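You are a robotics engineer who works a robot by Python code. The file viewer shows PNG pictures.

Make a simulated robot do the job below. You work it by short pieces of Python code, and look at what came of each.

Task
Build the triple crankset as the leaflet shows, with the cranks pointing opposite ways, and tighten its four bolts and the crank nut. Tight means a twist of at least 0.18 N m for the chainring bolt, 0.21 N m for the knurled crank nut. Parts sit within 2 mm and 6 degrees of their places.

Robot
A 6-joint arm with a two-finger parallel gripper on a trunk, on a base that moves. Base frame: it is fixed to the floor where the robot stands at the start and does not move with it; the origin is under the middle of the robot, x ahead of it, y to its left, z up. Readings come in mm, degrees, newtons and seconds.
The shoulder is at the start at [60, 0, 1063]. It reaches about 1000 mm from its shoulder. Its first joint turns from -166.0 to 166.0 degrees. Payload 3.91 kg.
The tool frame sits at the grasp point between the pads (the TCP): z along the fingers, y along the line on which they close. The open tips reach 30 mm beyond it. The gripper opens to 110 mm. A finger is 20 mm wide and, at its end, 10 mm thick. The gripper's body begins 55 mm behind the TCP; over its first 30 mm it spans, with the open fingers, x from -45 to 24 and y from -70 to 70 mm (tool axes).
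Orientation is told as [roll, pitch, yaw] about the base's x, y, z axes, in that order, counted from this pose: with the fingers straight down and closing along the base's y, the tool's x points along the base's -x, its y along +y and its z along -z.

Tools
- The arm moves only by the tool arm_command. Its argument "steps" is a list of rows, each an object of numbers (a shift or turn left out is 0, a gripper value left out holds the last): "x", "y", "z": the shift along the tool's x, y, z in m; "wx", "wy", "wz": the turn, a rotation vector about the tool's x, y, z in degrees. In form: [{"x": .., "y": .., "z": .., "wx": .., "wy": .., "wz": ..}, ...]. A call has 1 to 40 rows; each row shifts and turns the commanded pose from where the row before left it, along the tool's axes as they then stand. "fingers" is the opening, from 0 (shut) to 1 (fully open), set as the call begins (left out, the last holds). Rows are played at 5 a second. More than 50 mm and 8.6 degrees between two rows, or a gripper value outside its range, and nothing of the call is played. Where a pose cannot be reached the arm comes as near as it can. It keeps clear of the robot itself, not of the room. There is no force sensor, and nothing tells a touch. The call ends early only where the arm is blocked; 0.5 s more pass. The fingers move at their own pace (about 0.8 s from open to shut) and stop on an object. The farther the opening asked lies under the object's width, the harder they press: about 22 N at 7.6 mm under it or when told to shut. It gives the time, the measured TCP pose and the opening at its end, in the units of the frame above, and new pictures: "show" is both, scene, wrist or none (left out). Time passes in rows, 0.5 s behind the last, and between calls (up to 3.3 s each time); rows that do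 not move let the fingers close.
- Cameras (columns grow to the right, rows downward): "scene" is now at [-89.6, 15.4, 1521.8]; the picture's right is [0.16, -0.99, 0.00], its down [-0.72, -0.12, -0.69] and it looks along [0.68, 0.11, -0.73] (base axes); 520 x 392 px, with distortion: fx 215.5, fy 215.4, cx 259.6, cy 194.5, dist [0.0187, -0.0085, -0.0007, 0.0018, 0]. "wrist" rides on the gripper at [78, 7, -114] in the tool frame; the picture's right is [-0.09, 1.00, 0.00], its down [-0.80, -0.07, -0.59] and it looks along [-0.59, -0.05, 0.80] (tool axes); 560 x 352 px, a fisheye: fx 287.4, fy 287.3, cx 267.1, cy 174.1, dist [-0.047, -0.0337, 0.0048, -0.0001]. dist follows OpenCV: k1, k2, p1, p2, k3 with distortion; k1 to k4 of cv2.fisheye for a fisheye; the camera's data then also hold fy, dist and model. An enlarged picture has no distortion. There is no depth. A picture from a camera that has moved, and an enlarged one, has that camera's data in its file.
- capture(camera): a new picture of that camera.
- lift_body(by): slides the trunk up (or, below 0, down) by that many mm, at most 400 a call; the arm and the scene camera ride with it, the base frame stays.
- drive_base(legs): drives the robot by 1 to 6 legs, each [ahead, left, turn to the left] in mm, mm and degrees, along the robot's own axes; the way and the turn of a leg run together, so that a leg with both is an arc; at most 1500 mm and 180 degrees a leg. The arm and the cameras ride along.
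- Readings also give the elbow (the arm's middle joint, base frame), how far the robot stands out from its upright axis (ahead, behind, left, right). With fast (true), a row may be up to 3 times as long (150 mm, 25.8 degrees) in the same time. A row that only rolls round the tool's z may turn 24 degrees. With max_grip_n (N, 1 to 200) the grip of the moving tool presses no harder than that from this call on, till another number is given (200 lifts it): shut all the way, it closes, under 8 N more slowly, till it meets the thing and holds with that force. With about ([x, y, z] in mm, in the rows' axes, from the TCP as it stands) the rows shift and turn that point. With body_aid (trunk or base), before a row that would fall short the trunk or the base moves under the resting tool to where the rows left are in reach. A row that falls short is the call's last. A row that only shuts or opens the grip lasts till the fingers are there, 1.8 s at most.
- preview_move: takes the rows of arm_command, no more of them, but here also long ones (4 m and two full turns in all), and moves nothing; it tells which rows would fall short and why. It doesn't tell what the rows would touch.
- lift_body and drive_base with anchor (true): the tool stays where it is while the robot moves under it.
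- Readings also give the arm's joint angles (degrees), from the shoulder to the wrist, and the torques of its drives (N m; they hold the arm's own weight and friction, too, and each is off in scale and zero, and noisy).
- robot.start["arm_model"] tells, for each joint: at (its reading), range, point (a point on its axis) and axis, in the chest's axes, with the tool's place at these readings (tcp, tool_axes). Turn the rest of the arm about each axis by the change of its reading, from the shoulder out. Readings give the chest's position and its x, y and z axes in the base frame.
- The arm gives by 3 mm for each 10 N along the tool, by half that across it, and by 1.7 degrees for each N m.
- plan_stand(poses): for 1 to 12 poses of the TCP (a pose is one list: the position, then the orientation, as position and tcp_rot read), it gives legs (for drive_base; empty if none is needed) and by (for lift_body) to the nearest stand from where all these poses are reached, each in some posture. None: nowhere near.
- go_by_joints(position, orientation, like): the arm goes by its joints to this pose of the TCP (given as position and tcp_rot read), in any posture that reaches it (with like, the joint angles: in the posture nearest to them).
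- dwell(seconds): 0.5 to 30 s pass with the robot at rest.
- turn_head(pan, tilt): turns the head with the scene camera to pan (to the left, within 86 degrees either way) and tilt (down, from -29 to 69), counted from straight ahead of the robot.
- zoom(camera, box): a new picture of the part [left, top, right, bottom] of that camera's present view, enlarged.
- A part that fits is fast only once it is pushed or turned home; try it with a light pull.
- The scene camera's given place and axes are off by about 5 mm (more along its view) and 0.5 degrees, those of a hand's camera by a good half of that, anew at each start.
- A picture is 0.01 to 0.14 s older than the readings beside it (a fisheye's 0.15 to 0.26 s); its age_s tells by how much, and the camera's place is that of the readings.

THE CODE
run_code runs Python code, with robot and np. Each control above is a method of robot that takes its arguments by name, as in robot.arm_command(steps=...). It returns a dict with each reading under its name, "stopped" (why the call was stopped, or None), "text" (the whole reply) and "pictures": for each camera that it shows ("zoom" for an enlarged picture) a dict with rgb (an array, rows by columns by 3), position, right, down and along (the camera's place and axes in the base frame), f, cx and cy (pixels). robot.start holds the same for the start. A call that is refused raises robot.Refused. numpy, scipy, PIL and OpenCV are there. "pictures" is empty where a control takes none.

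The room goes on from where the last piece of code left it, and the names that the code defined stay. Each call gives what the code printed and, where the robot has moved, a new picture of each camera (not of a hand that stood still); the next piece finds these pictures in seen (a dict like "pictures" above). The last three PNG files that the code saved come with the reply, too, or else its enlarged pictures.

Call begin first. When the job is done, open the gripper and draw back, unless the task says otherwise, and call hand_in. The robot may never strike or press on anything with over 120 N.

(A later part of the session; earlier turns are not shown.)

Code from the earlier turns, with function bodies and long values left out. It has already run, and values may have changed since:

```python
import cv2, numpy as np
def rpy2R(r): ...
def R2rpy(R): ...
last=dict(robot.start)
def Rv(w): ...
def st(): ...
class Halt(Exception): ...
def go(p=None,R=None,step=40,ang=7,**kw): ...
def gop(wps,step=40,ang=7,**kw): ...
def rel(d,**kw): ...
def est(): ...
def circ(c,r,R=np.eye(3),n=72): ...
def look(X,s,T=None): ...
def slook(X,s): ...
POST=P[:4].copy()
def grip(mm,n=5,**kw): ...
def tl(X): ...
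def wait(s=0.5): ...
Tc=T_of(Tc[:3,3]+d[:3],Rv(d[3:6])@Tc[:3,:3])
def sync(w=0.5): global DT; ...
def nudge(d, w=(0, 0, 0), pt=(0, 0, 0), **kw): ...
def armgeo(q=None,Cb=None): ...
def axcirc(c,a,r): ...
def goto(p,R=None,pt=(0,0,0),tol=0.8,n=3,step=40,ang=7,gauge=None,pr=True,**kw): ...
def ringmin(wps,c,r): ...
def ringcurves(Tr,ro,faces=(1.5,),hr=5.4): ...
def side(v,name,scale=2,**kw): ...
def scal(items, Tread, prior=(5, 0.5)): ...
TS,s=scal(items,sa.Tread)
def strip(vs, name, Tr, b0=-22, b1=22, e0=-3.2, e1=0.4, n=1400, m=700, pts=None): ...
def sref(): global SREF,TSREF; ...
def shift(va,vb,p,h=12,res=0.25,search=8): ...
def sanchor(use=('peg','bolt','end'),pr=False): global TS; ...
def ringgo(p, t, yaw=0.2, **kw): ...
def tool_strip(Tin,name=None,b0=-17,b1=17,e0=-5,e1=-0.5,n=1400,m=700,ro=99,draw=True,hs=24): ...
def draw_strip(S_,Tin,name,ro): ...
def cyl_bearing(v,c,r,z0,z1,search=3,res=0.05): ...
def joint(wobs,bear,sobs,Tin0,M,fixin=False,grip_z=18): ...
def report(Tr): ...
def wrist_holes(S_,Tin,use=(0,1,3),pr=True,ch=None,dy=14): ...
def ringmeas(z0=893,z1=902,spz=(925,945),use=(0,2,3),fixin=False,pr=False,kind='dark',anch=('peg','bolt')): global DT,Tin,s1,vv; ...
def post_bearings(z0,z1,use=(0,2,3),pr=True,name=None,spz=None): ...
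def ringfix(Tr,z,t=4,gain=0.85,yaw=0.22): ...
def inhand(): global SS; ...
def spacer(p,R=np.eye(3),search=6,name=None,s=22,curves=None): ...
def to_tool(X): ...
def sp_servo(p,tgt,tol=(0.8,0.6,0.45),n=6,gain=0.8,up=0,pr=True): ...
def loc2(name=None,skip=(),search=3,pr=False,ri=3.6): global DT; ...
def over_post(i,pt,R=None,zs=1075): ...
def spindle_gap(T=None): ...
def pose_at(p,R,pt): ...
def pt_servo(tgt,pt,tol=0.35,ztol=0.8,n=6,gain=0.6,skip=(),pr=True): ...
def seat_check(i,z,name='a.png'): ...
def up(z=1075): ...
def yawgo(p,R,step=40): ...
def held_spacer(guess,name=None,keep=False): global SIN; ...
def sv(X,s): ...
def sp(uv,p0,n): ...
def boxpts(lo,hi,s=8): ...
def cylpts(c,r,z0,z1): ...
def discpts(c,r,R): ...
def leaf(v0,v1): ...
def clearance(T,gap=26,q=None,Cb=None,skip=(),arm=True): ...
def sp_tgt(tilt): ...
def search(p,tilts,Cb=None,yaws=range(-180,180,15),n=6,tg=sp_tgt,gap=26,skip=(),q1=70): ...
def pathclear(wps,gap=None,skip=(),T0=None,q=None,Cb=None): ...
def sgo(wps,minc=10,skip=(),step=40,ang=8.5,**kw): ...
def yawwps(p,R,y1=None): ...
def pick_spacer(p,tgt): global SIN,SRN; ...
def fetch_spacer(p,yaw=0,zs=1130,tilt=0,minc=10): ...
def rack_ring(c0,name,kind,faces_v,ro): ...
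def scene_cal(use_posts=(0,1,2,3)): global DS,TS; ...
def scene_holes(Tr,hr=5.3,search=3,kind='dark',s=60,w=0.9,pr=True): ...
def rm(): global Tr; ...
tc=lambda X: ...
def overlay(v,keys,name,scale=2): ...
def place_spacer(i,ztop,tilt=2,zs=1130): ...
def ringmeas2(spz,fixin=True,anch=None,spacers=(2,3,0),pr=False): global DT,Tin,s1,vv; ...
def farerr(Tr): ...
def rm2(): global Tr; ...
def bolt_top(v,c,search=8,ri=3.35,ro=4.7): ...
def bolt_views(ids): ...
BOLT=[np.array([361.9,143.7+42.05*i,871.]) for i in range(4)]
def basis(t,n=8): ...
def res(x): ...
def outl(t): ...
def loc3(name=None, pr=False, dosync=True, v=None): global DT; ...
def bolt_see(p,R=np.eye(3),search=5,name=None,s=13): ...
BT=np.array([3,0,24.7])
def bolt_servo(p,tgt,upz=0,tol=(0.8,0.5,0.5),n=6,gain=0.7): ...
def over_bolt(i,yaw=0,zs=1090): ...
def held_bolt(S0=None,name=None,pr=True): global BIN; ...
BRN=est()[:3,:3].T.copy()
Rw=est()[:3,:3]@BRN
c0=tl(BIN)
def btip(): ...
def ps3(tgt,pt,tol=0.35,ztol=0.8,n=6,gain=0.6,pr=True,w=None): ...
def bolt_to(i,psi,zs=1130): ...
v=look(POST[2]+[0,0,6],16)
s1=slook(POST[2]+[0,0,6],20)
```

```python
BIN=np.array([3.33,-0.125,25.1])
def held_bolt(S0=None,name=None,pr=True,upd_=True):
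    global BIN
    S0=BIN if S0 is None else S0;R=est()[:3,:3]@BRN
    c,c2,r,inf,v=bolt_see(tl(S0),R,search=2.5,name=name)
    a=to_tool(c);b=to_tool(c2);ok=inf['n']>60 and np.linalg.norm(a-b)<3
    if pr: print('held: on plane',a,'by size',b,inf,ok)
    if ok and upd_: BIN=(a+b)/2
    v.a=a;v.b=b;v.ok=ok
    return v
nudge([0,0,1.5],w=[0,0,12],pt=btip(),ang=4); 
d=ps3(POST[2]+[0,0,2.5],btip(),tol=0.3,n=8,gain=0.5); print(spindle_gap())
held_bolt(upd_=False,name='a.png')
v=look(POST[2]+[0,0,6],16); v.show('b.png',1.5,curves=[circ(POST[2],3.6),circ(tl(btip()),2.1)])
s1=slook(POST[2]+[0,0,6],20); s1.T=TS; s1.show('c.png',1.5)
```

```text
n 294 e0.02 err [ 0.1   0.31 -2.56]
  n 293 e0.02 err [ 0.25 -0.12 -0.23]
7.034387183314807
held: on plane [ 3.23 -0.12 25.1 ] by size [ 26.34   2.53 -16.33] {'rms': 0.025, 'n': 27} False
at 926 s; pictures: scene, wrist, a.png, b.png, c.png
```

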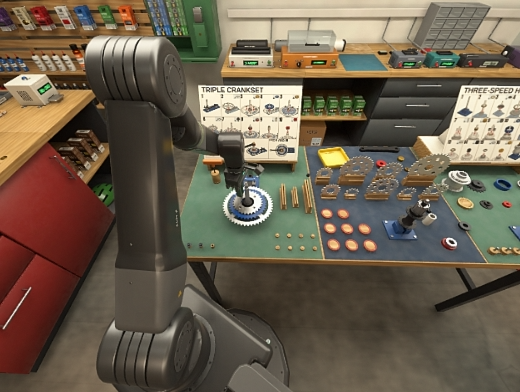

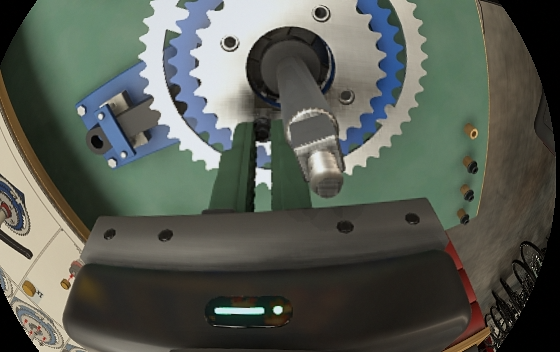

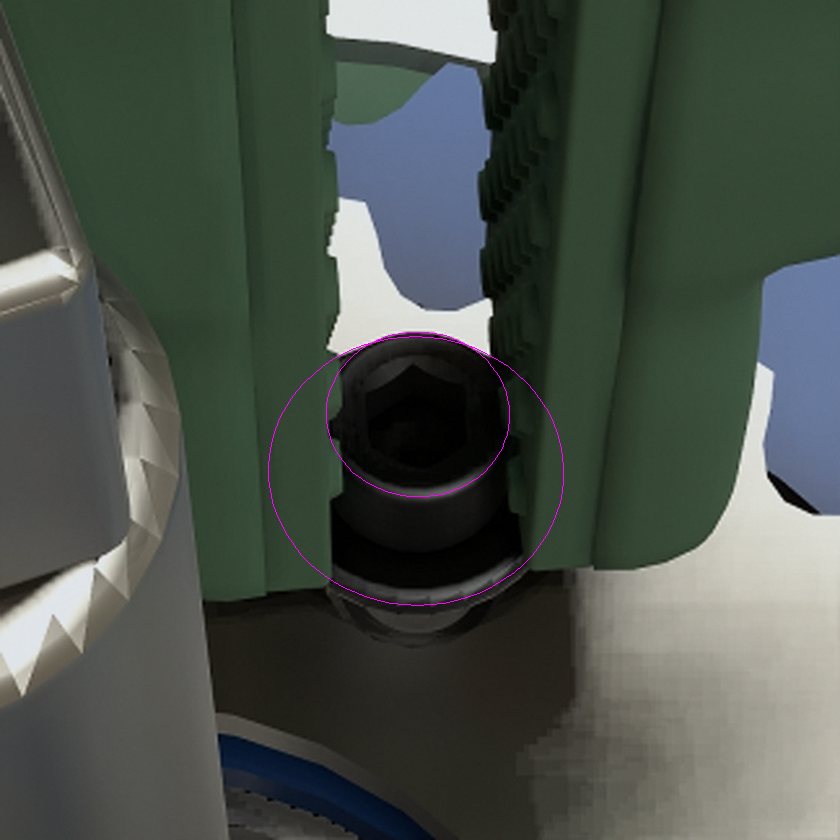

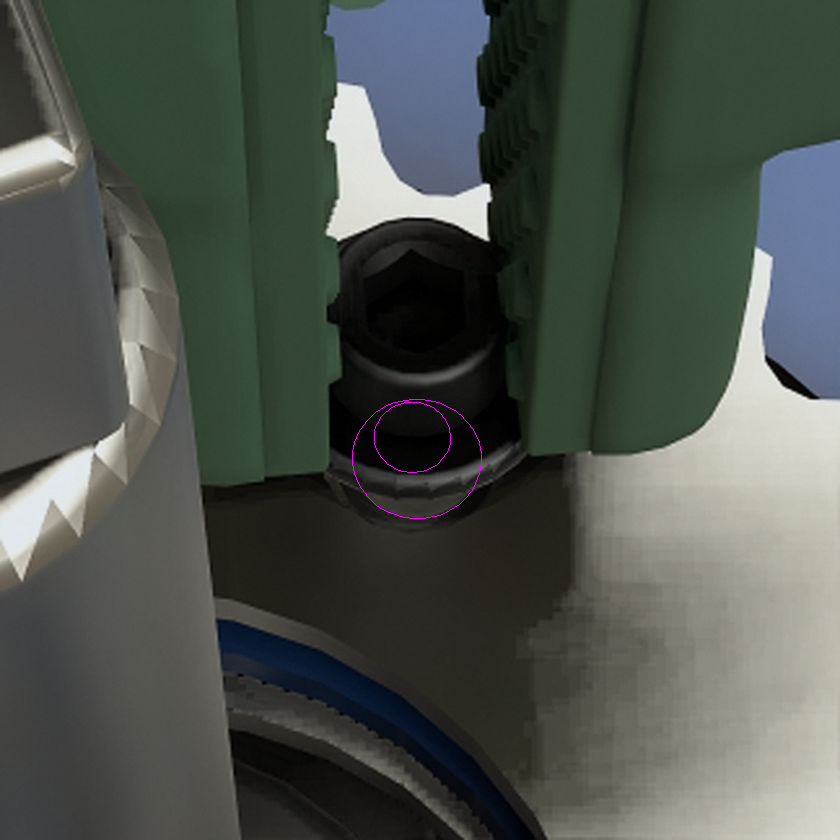

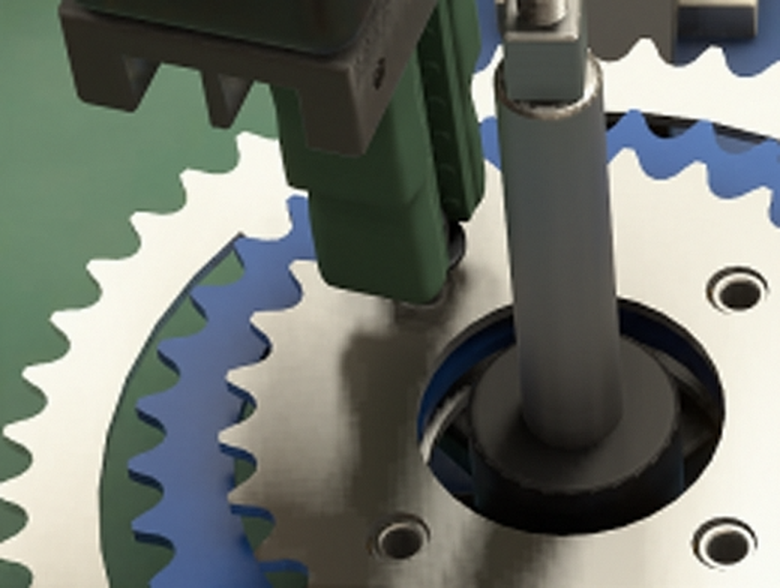

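```python
def tq(): return np.array(last['joint torques'])
def cmdpt(pt): return (Tc@np.r_[pt,1])[:3]
def descend(tgtxy,pt,n,dz=1.0,lim=1.6,lat=0.4,latmax=-1.0,gauge=None):
    gauge=gauge or loc3
    gauge();off0=tl(pt)[2]-cmdpt(pt)[2];d=np.array(tgtxy,float)-tl(pt);offs=[off0]
    for k in range(n):
        c=d[:2]*lat if (-d[2]>latmax and np.hypot(*d[:2])>0.2) else np.zeros(2)
        nudge([c[0],c[1],-dz],pt=pt);v=gauge();d=np.array(tgtxy,float)-tl(pt);off=tl(pt)[2]-cmdpt(pt)[2]
        print('  pos',-d,'lag %.2f'%(off-off0),'tq',tq()[1:])
        if off-off0>lim: break
    return -d
descend(POST[2],btip(),8)
v=look(POST[2]+[0,0,6],16); v.show('b.png',1.5,curves=[circ(POST[2],3.6),circ(tl(BIN),3.28)])
s1=slook(POST[2]+[0,0,6],20); s1.T=TS; s1.show('c.png',1.5)
```

```text
pos [-0.26 -0.25  1.7 ] lag -0.05 tq [-21.2    0.31  -6.42  -0.46  -0.03  -0.1 ]
  pos [-0.29 -0.49  1.01] lag 0.27 tq [-21.13   0.42  -6.4   -0.47   0.    -0.11]
  pos [-0.26 -0.02 -0.45] lag -0.20 tq [-21.2    0.36  -6.45  -0.45  -0.06  -0.1 ]
  pos [ 0.54  0.64 -1.5 ] lag -0.25 tq [-21.43   0.47  -6.7   -0.44  -0.12  -0.1 ]
  pos [ 0.58 -0.71 -2.47] lag -0.21 tq [-21.32   0.4   -6.43  -0.46  -0.03  -0.1 ]
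  pos [-0.06  0.05 -4.61] lag -1.36 tq [-22.14   0.31  -7.04  -0.59  -0.39  -0.13]
  pos [-0.06  0.03 -4.63] lag -0.38 tq [-20.64   0.4   -5.71  -0.12  -0.08  -0.1 ]
  pos [-0.04  0.02 -4.64] lag 0.61 tq [-18.8    0.31  -5.52   0.01   0.08  -0.06]
at 934 s; pictures: scene, wrist, b.png, c.png
```

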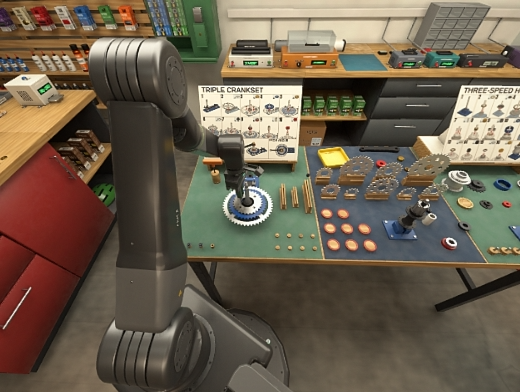

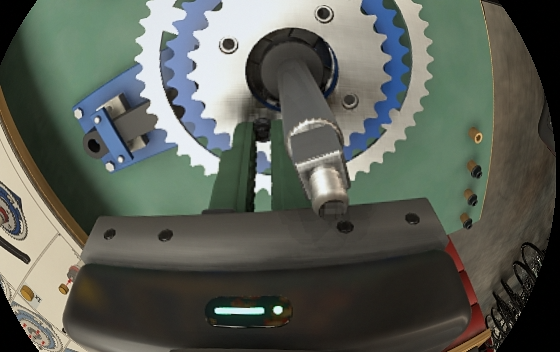

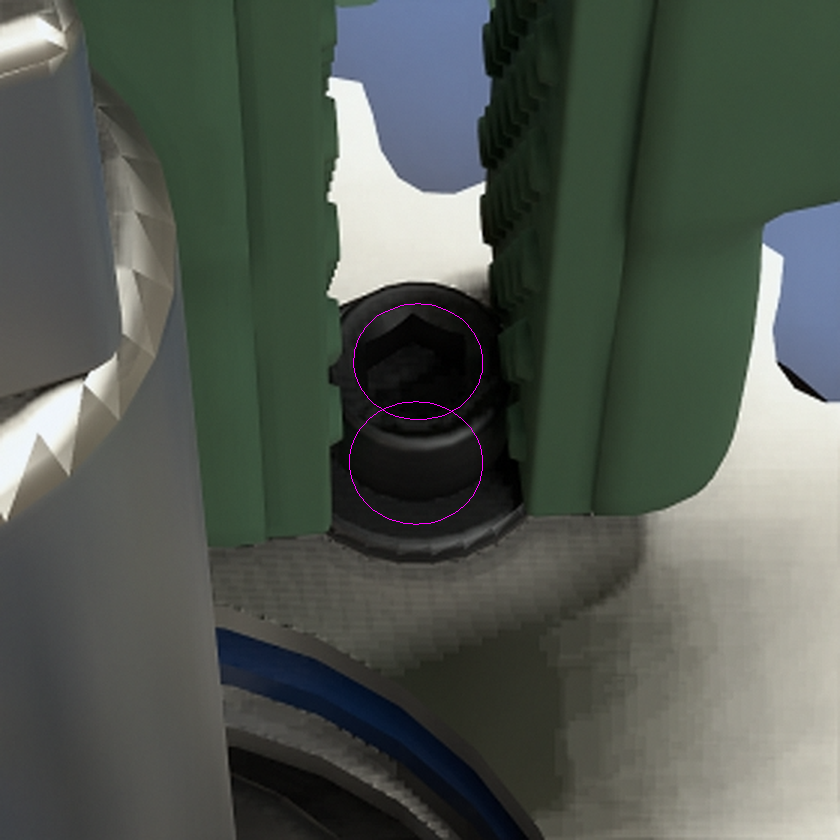

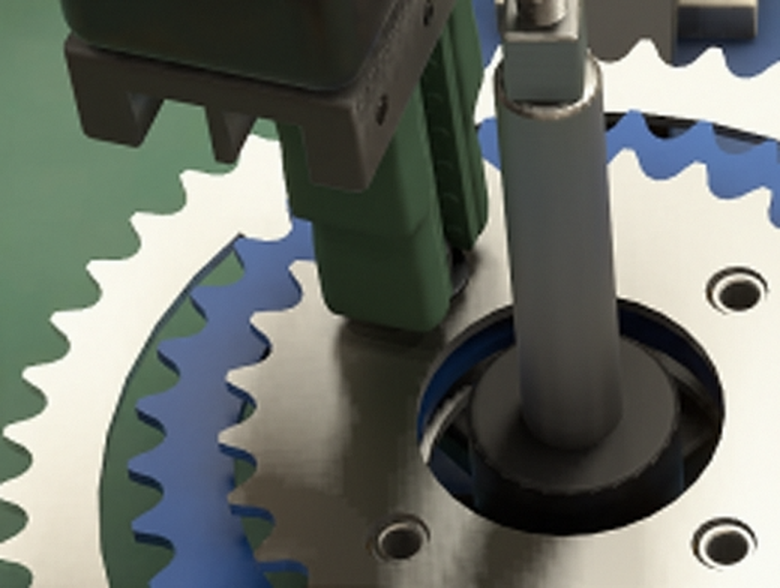

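```python
def spin(deg,pt,dz=0,step=7.5,**kw):
    # turn clockwise (seen from above) by deg about the vertical through tool point pt
    n=max(1,int(np.ceil(abs(deg)/step)));p0=cmdpt(pt);R0=Tc[:3,:3].copy();w=[]
    for k in range(1,n+1):
        R=Rv([0,0,-deg*k/n])@R0;w.append((p0+[0,0,dz*k/n]-R@np.array(pt,float),R))
    return gop(w,ang=8.5,**kw)
for k in range(2):
    spin(28,btip()); loc3(); print(tl(btip())-POST[2],tq(),R2rpy(est()[:3,:3]),spindle_gap())
v=look(POST[2]+[0,0,6],16); v.show('a.png',1.5,curves=[circ(POST[2],3.6),circ(tl(BIN),3.28)])
nudge([0,0,1.2]); grip(20,5); wait(); rel([0,0,12],step=4); loc3()
c,c2,r,inf,v=bolt_see(POST[2]+[0,0,11.9],name='b.png',s=16); print(c-POST[2],c2-POST[2],inf)
```

```text
[-0.07  0.07 -4.8 ] [ -0.72 -19.01   0.43  -6.7   -0.31  -0.46  -0.05] [ 0.21  2.25 46.91] 12.064179490425953
[ 0.    0.09 -4.86] [ -0.99 -19.37   0.41  -6.89  -0.21  -0.61  -0.11] [ 0.11  2.23 18.69] 8.079440869405744
[ 5.31 -5.37 11.9 ] [ 3.56 -5.56 15.46] {'rms': 0.074, 'n': 34}
at 941 s; pictures: scene, wrist, a.png, b.png
```

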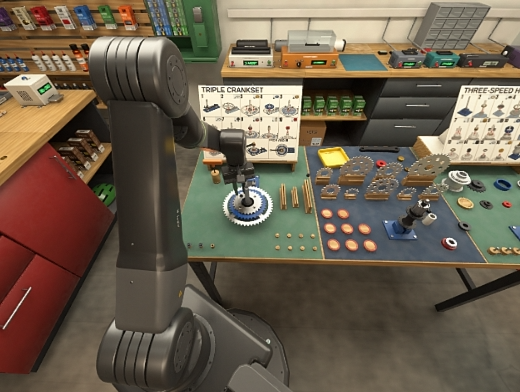

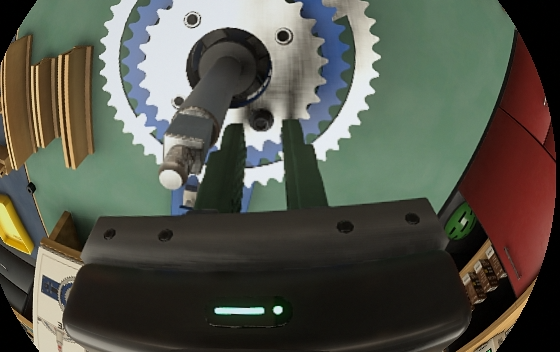

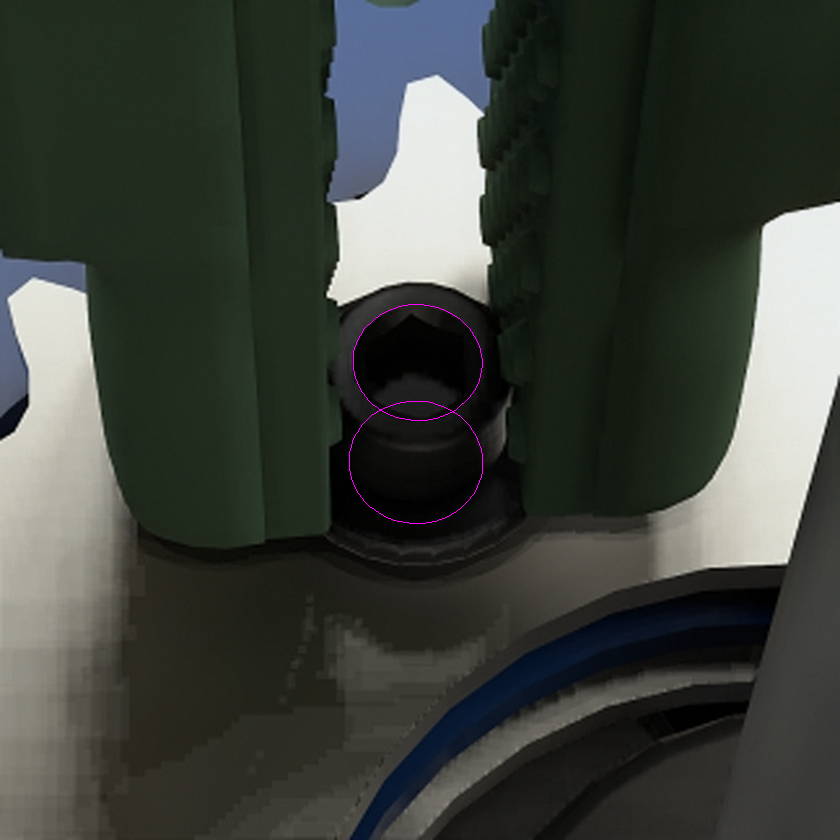

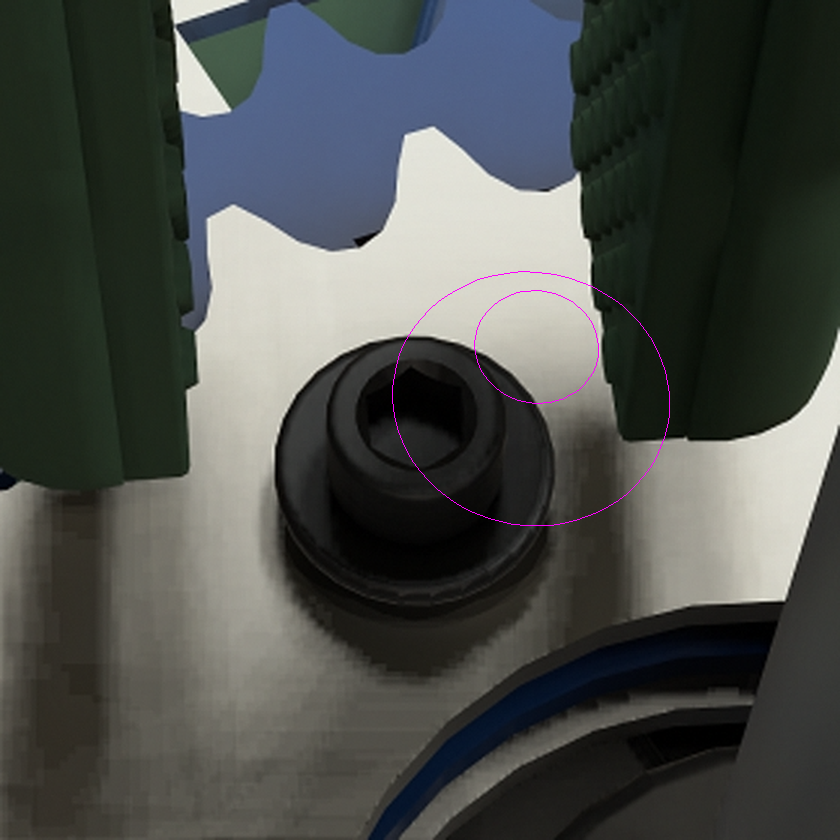

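```python
def pick_bolt(i):
    global BRN,BIN
    p,dt=over_bolt(i)
    if abs(dt[1])>0.9 or abs(dt[2])>0.8 or abs(dt[0])>1.5: raise Halt('not lined up')
    grip(0,7);wait()
    if not 7.5<last['finger_gap']<9.5: st();raise Halt('gap')
    sync();BRN=est()[:3,:3].T.copy();BIN=BT.copy()
    rel([0,0,6],step=2);rel([0,0,24],step=6);sync()
    v=held_bolt(name='a.png')
    if not v.ok: raise Halt('bolt in hand not seen')
def descend(tgtxy,pt,n,dz=1.0,lat=0.4,latmax=-0.5,gauge=None,stuck=2):
    gauge=gauge or loc3
    gauge();d=np.array(tgtxy,float)-tl(pt);t0=tq();zs=[-d[2]]
    for k in range(n):
        c=d[:2]*lat if (-d[2]>latmax and np.hypot(*d[:2])>0.2) else np.zeros(2)
        nudge([c[0],c[1],-dz],pt=pt);v=gauge();d=np.array(tgtxy,float)-tl(pt);zs.append(-d[2])
        print('  pos',-d,'dtq',(tq()-t0)[1:])
        if len(zs)>stuck and zs[-1-stuck]-zs[-1]<0.25*dz*stuck and (tq()-t0)[1]>1.2: break
    return -d
def put_bolt(i,psi,tw=56):
    d=bolt_to(i,psi)
    if np.hypot(d[0],d[1])>0.6: raise Halt('not aligned')
    p=descend(POST[i],btip(),11)
    if p[2]>-4: raise Halt('bolt not in')
    spin(tw,btip());loc3();print('after turn',tl(btip())-POST[i],tq(),spindle_gap())
    nudge([0,0,1.2]);grip(20,5);wait();rel([0,0,12],step=4);loc3()
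    c=POST[i]+[0,0,11.7];v=look(c,16);v.show('b.png',1.5,curves=[circ(c,3.28),circ(c-[0,0,6.2],7.75)])
    rel([0,0,30],step=15)
def clear_up(z=1090):
    if Tc[2,3]<z-2: go([Tc[0,3],Tc[1,3],z],step=20)
clear_up(); pick_bolt(1); put_bolt(3,-15)
```

```text
path clear (42, 'spindle', array([ 535.,   69., 1090.])) joint margin 33 ik 0
  bolt [362.52 184.44 871.  ] z by size 871.3 err [-1.8  -0.74  1.79] 90
  bolt [362.33 185.94 871.  ] z by size 870.9 err [ 0.05  0.41 -0.24] 90
  bolt [361.72 185.22 871.  ] z by size 870.6 err [-0.06  0.77  3.64] 90
  bolt [362.47 186.5  871.  ] z by size 870.1 err [ 0.32 -0.08 -1.27] 90
  bolt [362.25 185.12 871.  ] z by size 870.7 err [-1.09 -0.96 -0.16] 90
  bolt [362.25 185.4  871.  ] z by size 870.3 err [ 0.24  0.32 -0.61] 90
  bolt [362.15 186.15 871.  ] z by size 870.8 err [-0.06 -0.59  0.38] 90
  bolt [361.94 186.13 871.  ] z by size 870.5 err [ 0.13  0.57 -0.41] 90
  bolt [362.41 185.5  871.  ] z by size 871.4 err [0.26 0.21 1.08] 90
Traceback (most recent call last):
  File "code118", line 31, in <module>
    clear_up(); pick_bolt(1); put_bolt(3,-15)
                ~~~~~~~~~^^^
  File "code118", line 4, in pick_bolt
    if abs(dt[1])>0.9 or abs(dt[2])>0.8 or abs(dt[0])>1.5: raise Halt('not lined up')
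                                                           ^^^^^^^^^^^^^^^^^^^^^^^^^^
Halt: not lined up
at 956 s; pictures: scene, wrist, a.png
```

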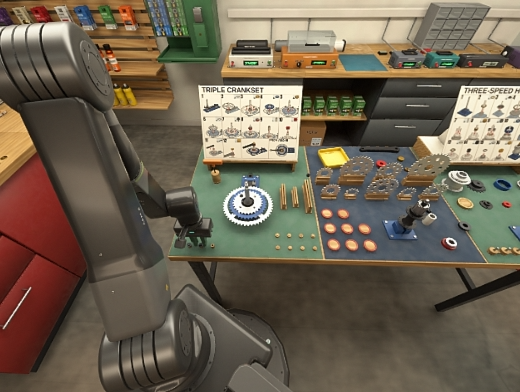

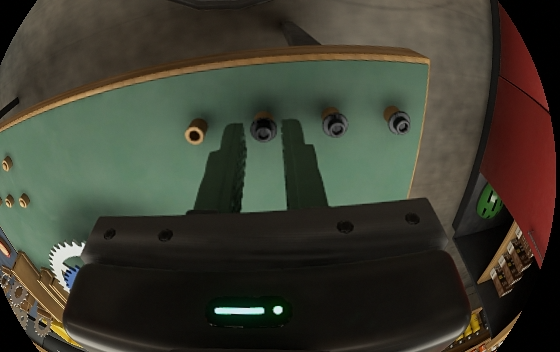

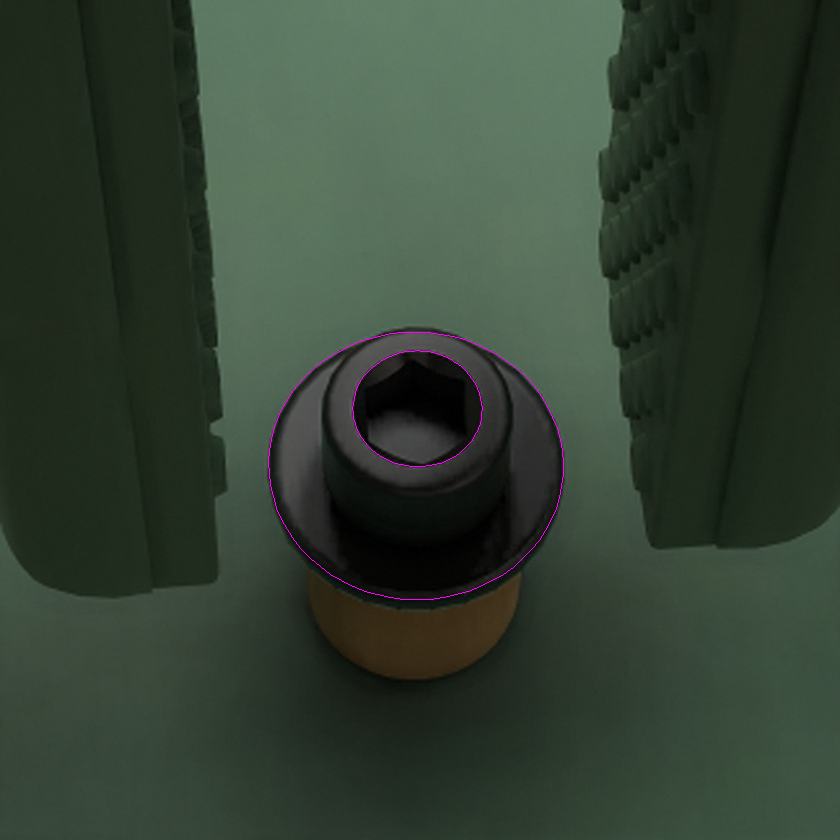

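```python
def bolt_servo(p,tgt,upz=0,tol=(0.9,0.6,0.6),n=10,gain=0.5):
    for i in range(n+1):
        sync();c,c2,r,inf,v=bolt_see(p)
        if inf['n']<55 or abs(c2[2]-p[2])>5: raise Halt('bolt not seen %s %s'%(inf,c2))
        p=c;d=(c+c2)/2+[0,0,upz+0.1]-tl(tgt);dt=Tc[:3,:3].T@d
        if (np.abs(dt)<tol).all() or i==n: print('  bolt',c,'z by size %.1f'%c2[2],'err',dt,i);return p,dt
        nudge(d*(gain if np.linalg.norm(d)<2.5 else 0.85),step=6)
def pick_bolt(i,there=False):
    global BRN,BIN
    p,dt=bolt_servo(BOLT[i],BT) if there else over_bolt(i)
    if abs(dt[1])>0.9 or abs(dt[2])>0.8 or abs(dt[0])>1.5: raise Halt('not lined up')
    grip(0,7);wait()
    if not 7.5<last['finger_gap']<9.5: st();raise Halt('gap')
    sync();BRN=est()[:3,:3].T.copy();BIN=BT.copy()
    rel([0,0,6],step=2);rel([0,0,24],step=6);sync()
    v=held_bolt(name='a.png')
    if not v.ok: raise Halt('bolt in hand not seen')
pick_bolt(1,True); put_bolt(3,-15)
```

```text
bolt [362.22 185.81 871.  ] z by size 870.8 err [0.44 0.37 0.18] 2
held: on plane [ 3.23 -0.08 24.71] by size [ 2.74 -0.13 25.6 ] {'rms': 0.013, 'n': 90} True
path clear (162, 'spindle', array([366., 183., 954.])) joint margin 33 ik 0
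path clear (80, 'spindle', array([ 516.,   39., 1130.])) joint margin 41 ik 0
path clear (114, 'racks', array([559.,  -2., 990.])) joint margin 51 ik 0
gap 6.574852319926864
  n 277 e0.02 err [ -0.94   0.24 -10.81]
  n 287 e0.02 err [-0.77  0.25  0.23]
  n 287 e0.02 err [-0.78  0.24  0.22]
  n 282 e0.02 err [ 0.29  0.7  -1.14]
  n 284 e0.02 err [ 0.47  0.12 -0.41]
  n 285 e0.02 err [ 0.45  0.14 -0.45]
  n 285 e0.02 err [-0.43  0.53  0.2 ]
  n 286 e0.02 err [-0.45  0.53  0.19]
  n 288 e0.02 err [-0.32 -1.04 -0.17]
Traceback (most recent call last):
  File "code119", line 18, in <module>
    pick_bolt(1,True); put_bolt(3,-15)
                       ~~~~~~~~^^^^^^^
  File "code118", line 22, in put_bolt
    if np.hypot(d[0],d[1])>0.6: raise Halt('not aligned')
                                ^^^^^^^^^^^^^^^^^^^^^^^^^
Halt: not aligned
at 982 s; pictures: scene, wrist, a.png
```

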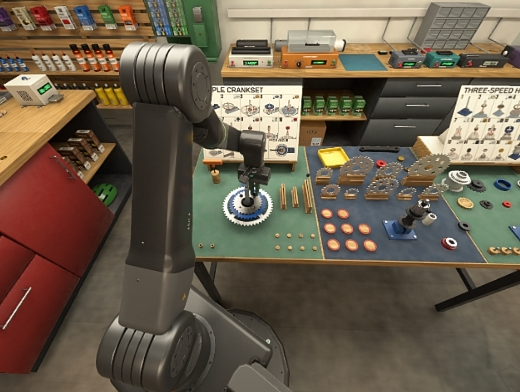

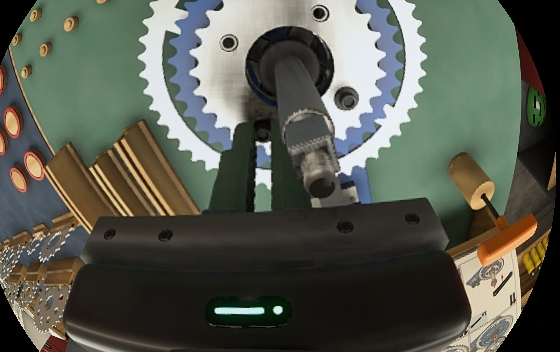

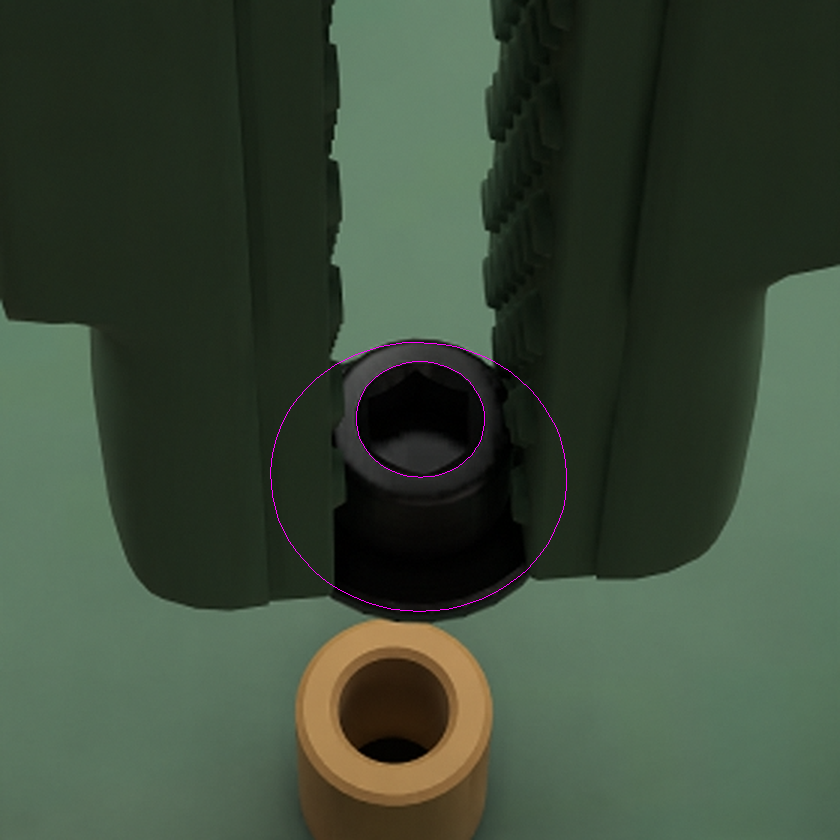

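```python
def put_bolt(i,psi,tw=56,there=False):
    if not there: bolt_to(i,psi)
    d=ps3(POST[i]+[0,0,2],btip(),tol=0.55,n=12,gain=0.35)
    if np.hypot(d[0],d[1])>0.7: raise Halt('not aligned')
    p=descend(POST[i],btip(),11,lat=0.3)
    if p[2]>-4: raise Halt('bolt not in')
    spin(tw,btip());loc3();print('after turn',tl(btip())-POST[i],tq(),spindle_gap())
    nudge([0,0,1.2]);grip(20,5);wait();rel([0,0,12],step=4);loc3()
    c=POST[i]+[0,0,11.7];v=look(c,16);v.show('b.png',1.5,curves=[circ(c,3.28),circ(c-[0,0,6.2],7.75)])
    rel([0,0,30],step=15)
def bolt_to(i,psi,zs=1130):
    R=rpy2R([0,2,psi]);SB=btip();q=POST[i]-R@SB
    if Tc[2,3]<zs-30: sgo([([Tc[0,3],Tc[1,3],zs],None)],step=30,minc=8)
    sgo(yawwps([q[0],q[1],zs],R));go([q[0],q[1],1080]);sync();e_=Tc[:3,3]-est()[:3,3]
    sgo([([q[0]+e_[0]/2,q[1]+e_[1]/2,990],None)],step=25,skip=('spindle',))
    ps3(POST[i]+[0,0,36],SB,tol=1.5,ztol=5,n=2,pr=False)
    g=spindle_gap(pose_at(POST[i]-[0,0,4],est()[:3,:3],SB));print('gap',g)
    if g<4.5: raise Halt('spindle gap')
    ps3(POST[i]+[0,0,14],SB,tol=1,ztol=2,n=2,pr=False)
put_bolt(3,-15,there=True)
```

```text
n 288 e0.02 err [-0.29 -1.05 -1.15]
  n 288 e0.02 err [-0.31 -1.04 -1.19]
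  n 291 e0.02 err [-0.17 -0.61  0.55]
  n 288 e0.02 err [-0.63 -0.03 -0.13]
  n 282 e0.02 err [ 0.46  0.42 -0.48]
  n 283 e0.02 err [-0.45  0.82  0.18]
  n 283 e0.02 err [0.73 0.25 0.83]
  n 287 e0.03 err [-0.2  -0.33  0.5 ]
  pos [ 0.04 -0.14  0.88] dtq [-0.08  0.1  -0.05  0.02  0.    0.  ]
  pos [-1.02 -0.5  -0.77] dtq [ 0.12  0.14  0.11  0.    0.04 -0.03]
  pos [-0.88 -0.17 -1.14] dtq [0.37 0.13 0.96 0.16 0.2  0.  ]
  pos [-0.25 -0.07 -2.44] dtq [0.68 0.09 1.75 0.28 0.51 0.01]
  pos [-0.41 -0.23 -3.24] dtq [ 1.01  0.12  1.72  0.15  0.69 -0.01]
  pos [-0.09  0.08 -3.99] dtq [ 0.19  0.01  1.33  0.2   0.53 -0.01]
  pos [ 0.11 -0.07 -5.19] dtq [ 1.02  0.1   1.13  0.63  0.6  -0.06]
  pos [ 0.12  0.04 -5.22] dtq [ 2.47  0.17  2.57  0.63  0.78 -0.04]
  pos [ 0.11  0.06 -5.23] dtq [ 3.9   0.06  2.58  0.28  0.49 -0.01]
after turn [-0.06 -0.03 -5.43] [ -0.23 -19.55   0.29  -4.15  -0.3    0.5   -0.08] 7.670640153179306
at 1005 s; pictures: scene, wrist, b.png
```

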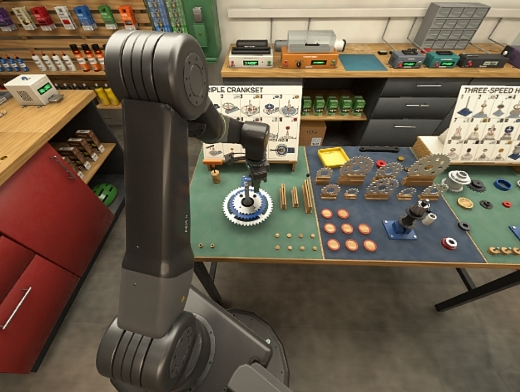

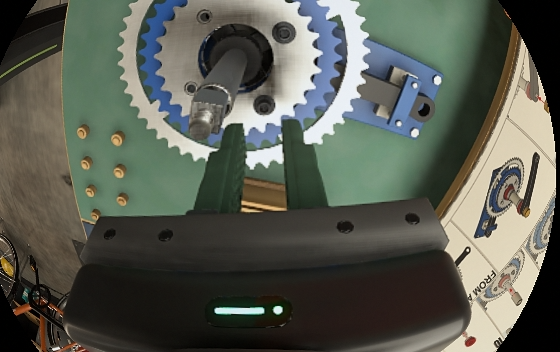

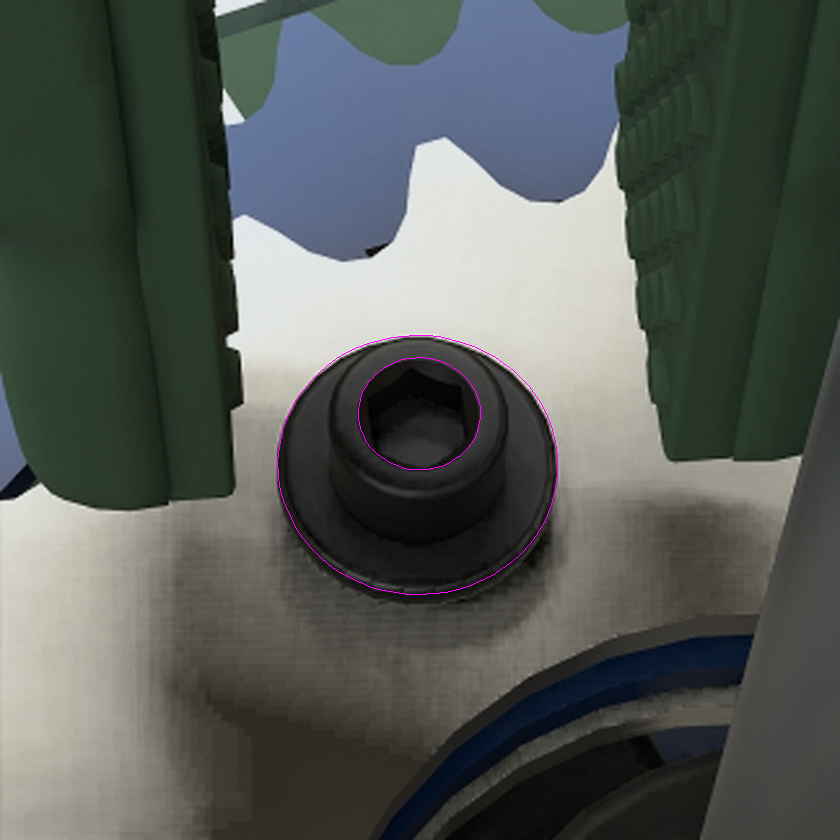

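```python
clear_up(); pick_bolt(2)
for psi in (165,160,155): print(psi,clearance(pose_at(POST[0],rpy2R([0,2,psi]),btip()),9,q=np.array([60,45,0,90,0,45,-150.])))
```

```text
path clear (40, 'spindle', array([ 538.,   15., 1090.])) joint margin 34 ik 0
  bolt [362.27 228.19 871.  ] z by size 870.6 err [ 0.82 -0.75  0.67] 1
  bolt [361.43 227.93 871.  ] z by size 870.9 err [-0.23  0.39  0.53] 1
held: on plane [ 3.08 -0.11 24.7 ] by size [ 2.73 -0.15 25.33] {'rms': 0.01, 'n': 87} True
Traceback (most recent call last):
  File "code121", line 2, in <module>
    for psi in (165,160,155): print(psi,clearance(pose_at(POST[0],rpy2R([0,2,psi]),btip()),9,q=np.array([60,45,0,90,0,45,-150.])))
                                        ~~~~~~~~~^^^^^^^^^^^^^^^^^^^^^^^^^^^^^^^^^^^^^^^^^^^^^^^^^^^^^^^^^^^^^^^^^^^^^^^^^^^^^^^^
  File "code63", line 32, in clearance
    q,e=ik(T,qnow() if q is None else q,Cb);g=armgeo(q,Cb);wc,ax=g[4]
        ~~^^^^^^^^^^^^^^^^^^^^^^^^^^^^^^^^^
  File "code30", line 19, in ik
    s=least_squares(f,q0,method='lm');return s.x,np.linalg.norm(s.fun)
ValueError: Method 'lm' doesn't work when the number of residuals is less than the number of variables.
at 1022 s; pictures: scene, wrist, a.png
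```

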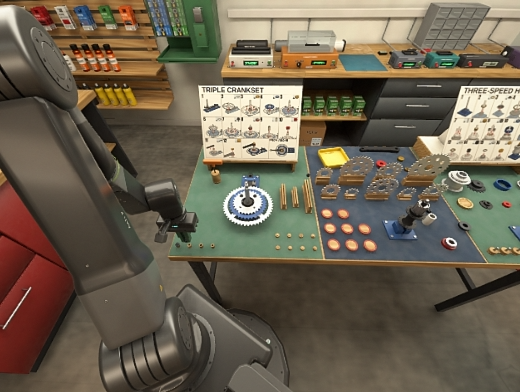

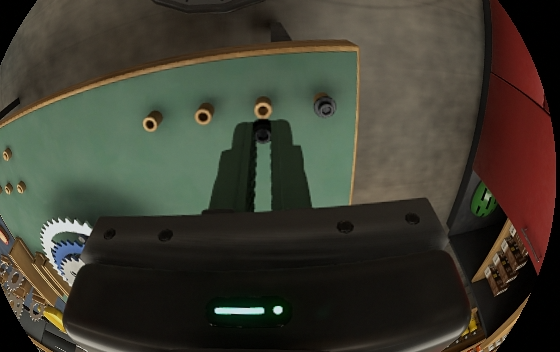

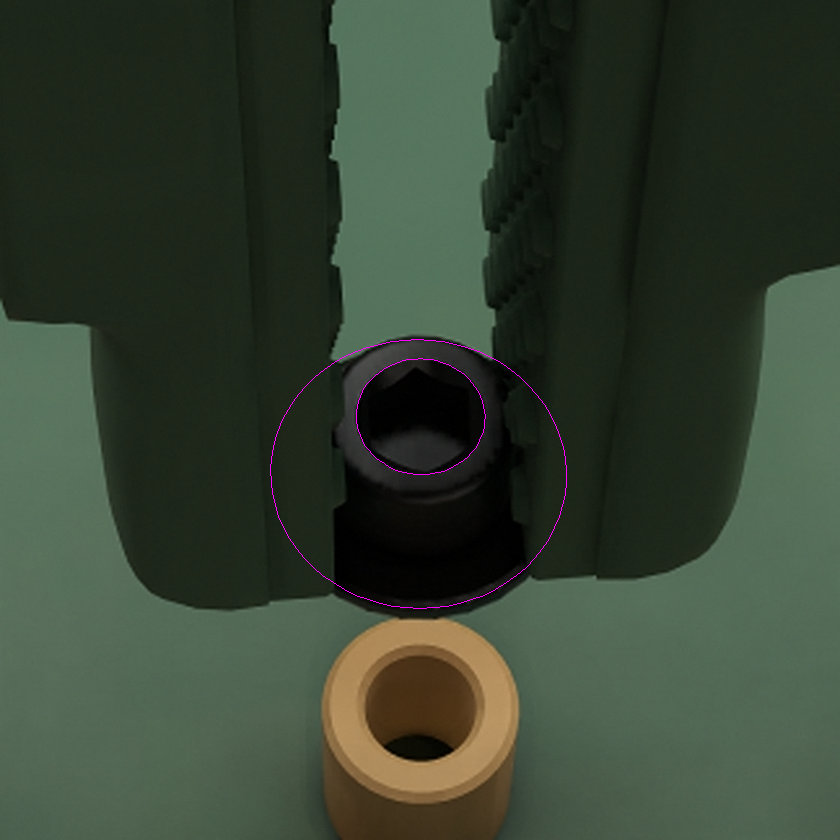

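```python
for psi in (165,160): print(psi,clearance(pose_at(POST[0],rpy2R([0,2,psi]),btip()),9,q=np.array([60,45,90,0,45,-150.])))
put_bolt(0,162,tw=55)
```

```text
165 ([('spindle', 6), ('key', 141), ('racks', 152)], array([  63.,   42.,   98.,   -1.,   38., -169.]), np.float64(0.0), 3)
160 ([('spindle', 8), ('key', 149), ('racks', 152)], array([  63.,   42.,   98.,   -1.,   38., -164.]), np.float64(0.0), 8)
path clear (191, 'spindle', array([366., 226., 954.])) joint margin 34 ik 0
path clear (83, 'spindle', array([ 497.,   53., 1130.])) joint margin 6 ik 0
path clear (163, 'racks', array([498.,  51., 990.])) joint margin 6 ik 0
gap 7.104091700894414
  n 296 e0.02 err [ -0.27  -0.23 -12.92]
  n 300 e0.02 err [-0.04 -0.2  -0.04]
  pos [ 0.   -0.16  0.4 ] dtq [-0.47 -0.04 -0.06  0.    0.02  0.01]
  pos [ 0.71 -0.38 -1.01] dtq [-0.21 -0.05 -0.29 -0.04 -0.12  0.01]
  pos [ 0.37 -0.35 -1.83] dtq [-0.31 -0.14 -0.45 -0.12 -0.15  0.01]
  pos [ 0.27 -0.28 -3.6 ] dtq [-0.74 -0.12 -1.34 -0.3  -0.62  0.  ]
  pos [ 0.25 -0.3  -3.62] dtq [-0.71 -0.13 -1.43 -0.3  -0.64  0.  ]
  pos [ 0.27 -0.3  -4.31] dtq [-0.72 -0.18 -1.33 -0.29 -0.65  0.01]
  pos [ 0.06 -0.15 -4.88] dtq [-0.34 -0.14 -0.49 -0.37 -0.31  0.06]
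  pos [ 0.07 -0.17 -4.86] dtq [ 1.1  -0.08  0.57 -0.02 -0.24 -0.01]
  pos [ 0.08 -0.17 -4.88] dtq [ 2.71 -0.07  0.66 -0.12 -0.33  0.03]
after turn [-0.07 -0.11 -5.12] [  0.97 -17.82   0.37  -6.33  -0.81  -0.92  -0.13] 6.184542226613843
at 1056 s; pictures: scene, wrist, b.png
```

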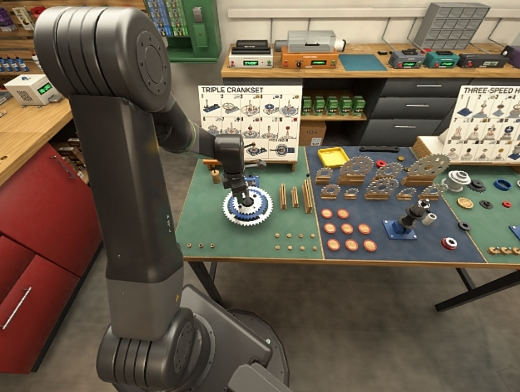

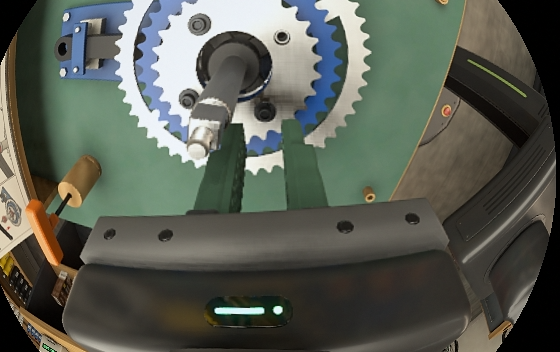

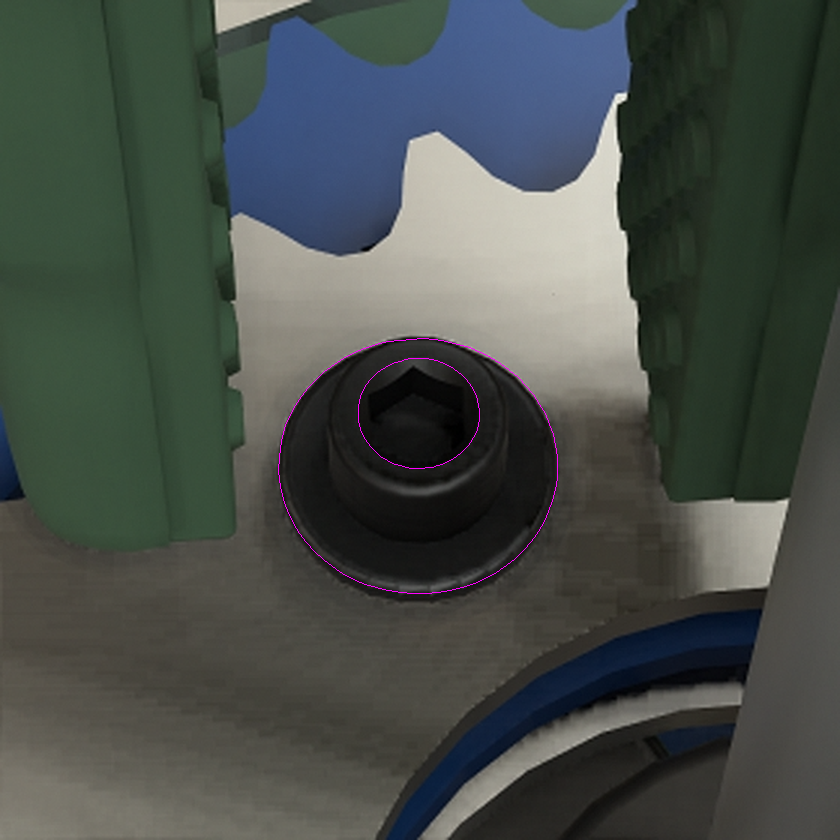

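```python
clear_up(1110); pick_bolt(3)
for psi in (-105,-135,-160): print(psi,clearance(pose_at(POST[1],rpy2R([0,2,psi]),btip()),9,q=np.array([60,45,90,0,45,120.])))
```

```text
path clear (70, 'spindle', array([ 487.,   75., 1108.])) joint margin 36 ik 0
  bolt [361.26 269.84 871.  ] z by size 870.8 err [0.38 0.27 1.15] 1
  bolt [362.19 270.08 871.  ] z by size 870.2 err [0.06 0.05 0.42] 2
held: on plane [ 3.01 -0.13 24.7 ] by size [ 2.83 -0.15 25.02] {'rms': 0.011, 'n': 89} True
-105 ([('spindle', 7), ('racks', 99), ('key', 152)], array([71., 44., 92.,  3., 43., 90.]), np.float64(0.0), 60)
-135 ([('spindle', 11), ('racks', 99), ('key', 136)], array([ 71.,  44.,  93.,   3.,  41., 120.]), np.float64(0.0), 52)
-160 ([('spindle', 8), ('racks', 103), ('key', 141)], array([ 71.,  44.,  94.,   2.,  40., 146.]), np.float64(0.0), 26)
at 1074 s; pictures: scene, wrist, a.png
```

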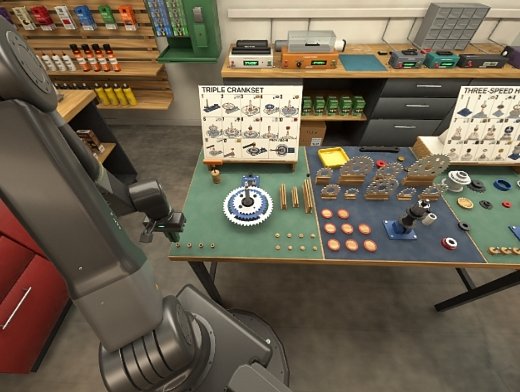

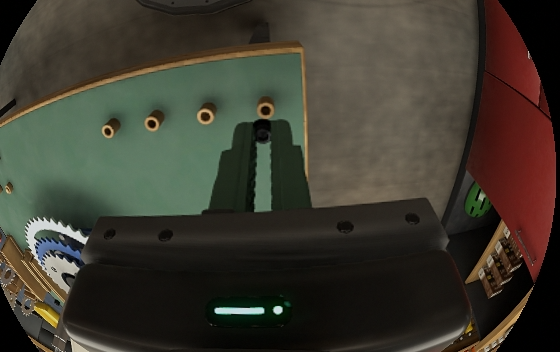

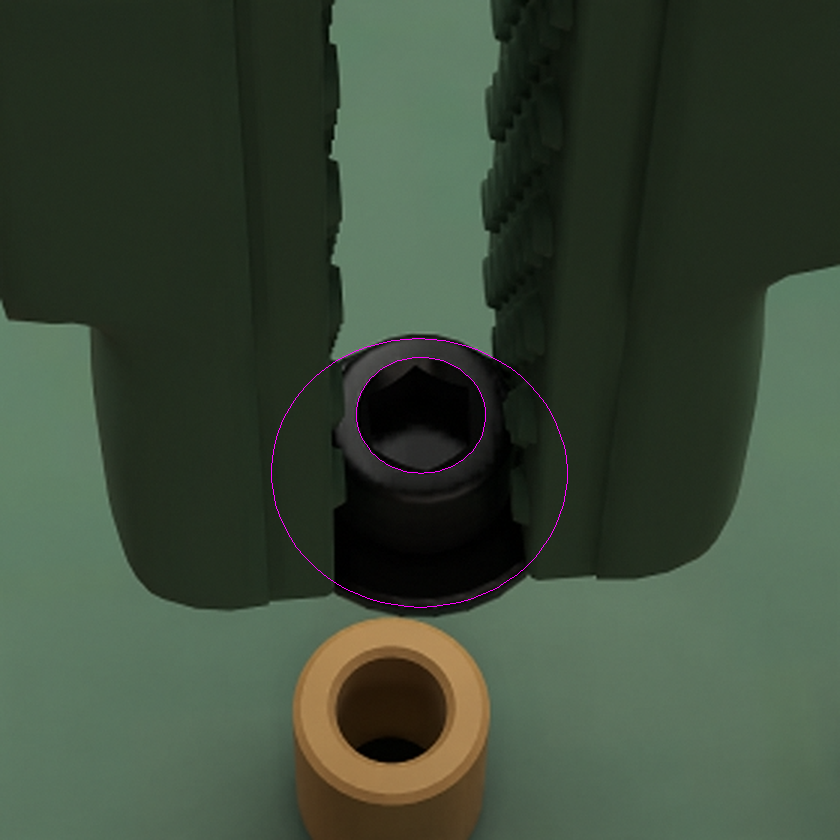

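```python
assert 7.5<last['finger_gap']<9.5
put_bolt(1,-105,tw=52)
```

```text
path clear (223, 'spindle', array([365., 267., 955.])) joint margin 36 ik 0
path clear (82, 'spindle', array([ 489.,   18., 1130.])) joint margin 46 ik 0
path clear (116, 'racks', array([500.,  -6., 990.])) joint margin 57 ik 0
gap 6.00905863040965
  n 291 e0.02 err [ -0.43  -0.06 -11.14]
  n 292 e0.02 err [-0.06 -0.29  1.07]
  n 292 e0.02 err [-0.13 -0.26  0.96]
  n 292 e0.02 err [-0.13 -0.26  0.95]
  n 291 e0.02 err [ 0.11 -0.77 -0.47]
  n 294 e0.02 err [-0.73 -0.26  0.18]
  n 295 e0.03 err [0.46 0.28 0.71]
  pos [0.36 0.24 0.65] dtq [-0.36  0.01  0.03  0.    0.03  0.  ]
  pos [ 0.13 -0.3   0.07] dtq [-0.27  0.02  0.04  0.01  0.01 -0.01]
  pos [-0.11  0.22 -0.58] dtq [-0.1   0.05 -0.12  0.01  0.01  0.  ]
  pos [-1.01 -0.16 -2.25] dtq [-0.04  0.03  0.57 -0.06  0.23 -0.01]
  pos [-0.26  0.34 -2.87] dtq [-0.37  0.06 -0.02  0.02  0.01  0.  ]
  pos [-0.34  0.01 -4.12] dtq [-0.03  0.05  0.11 -0.02  0.09  0.  ]
  pos [-0.04  0.15 -4.73] dtq [-0.69  0.1  -0.29  0.06 -0.32  0.03]
  pos [-0.01  0.15 -4.73] dtq [ 0.48  0.09  0.36 -0.06 -0.09 -0.03]
  pos [ 0.06  0.12 -4.73] dtq [ 2.21  0.11  1.04  0.21  0.28 -0.01]
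after turn [ 0.16  0.16 -4.87] [  0.02 -17.68   0.36  -4.14  -0.42   0.2   -0.04] 8.548542318678017
at 1108 s; pictures: scene, wrist, b.png
```

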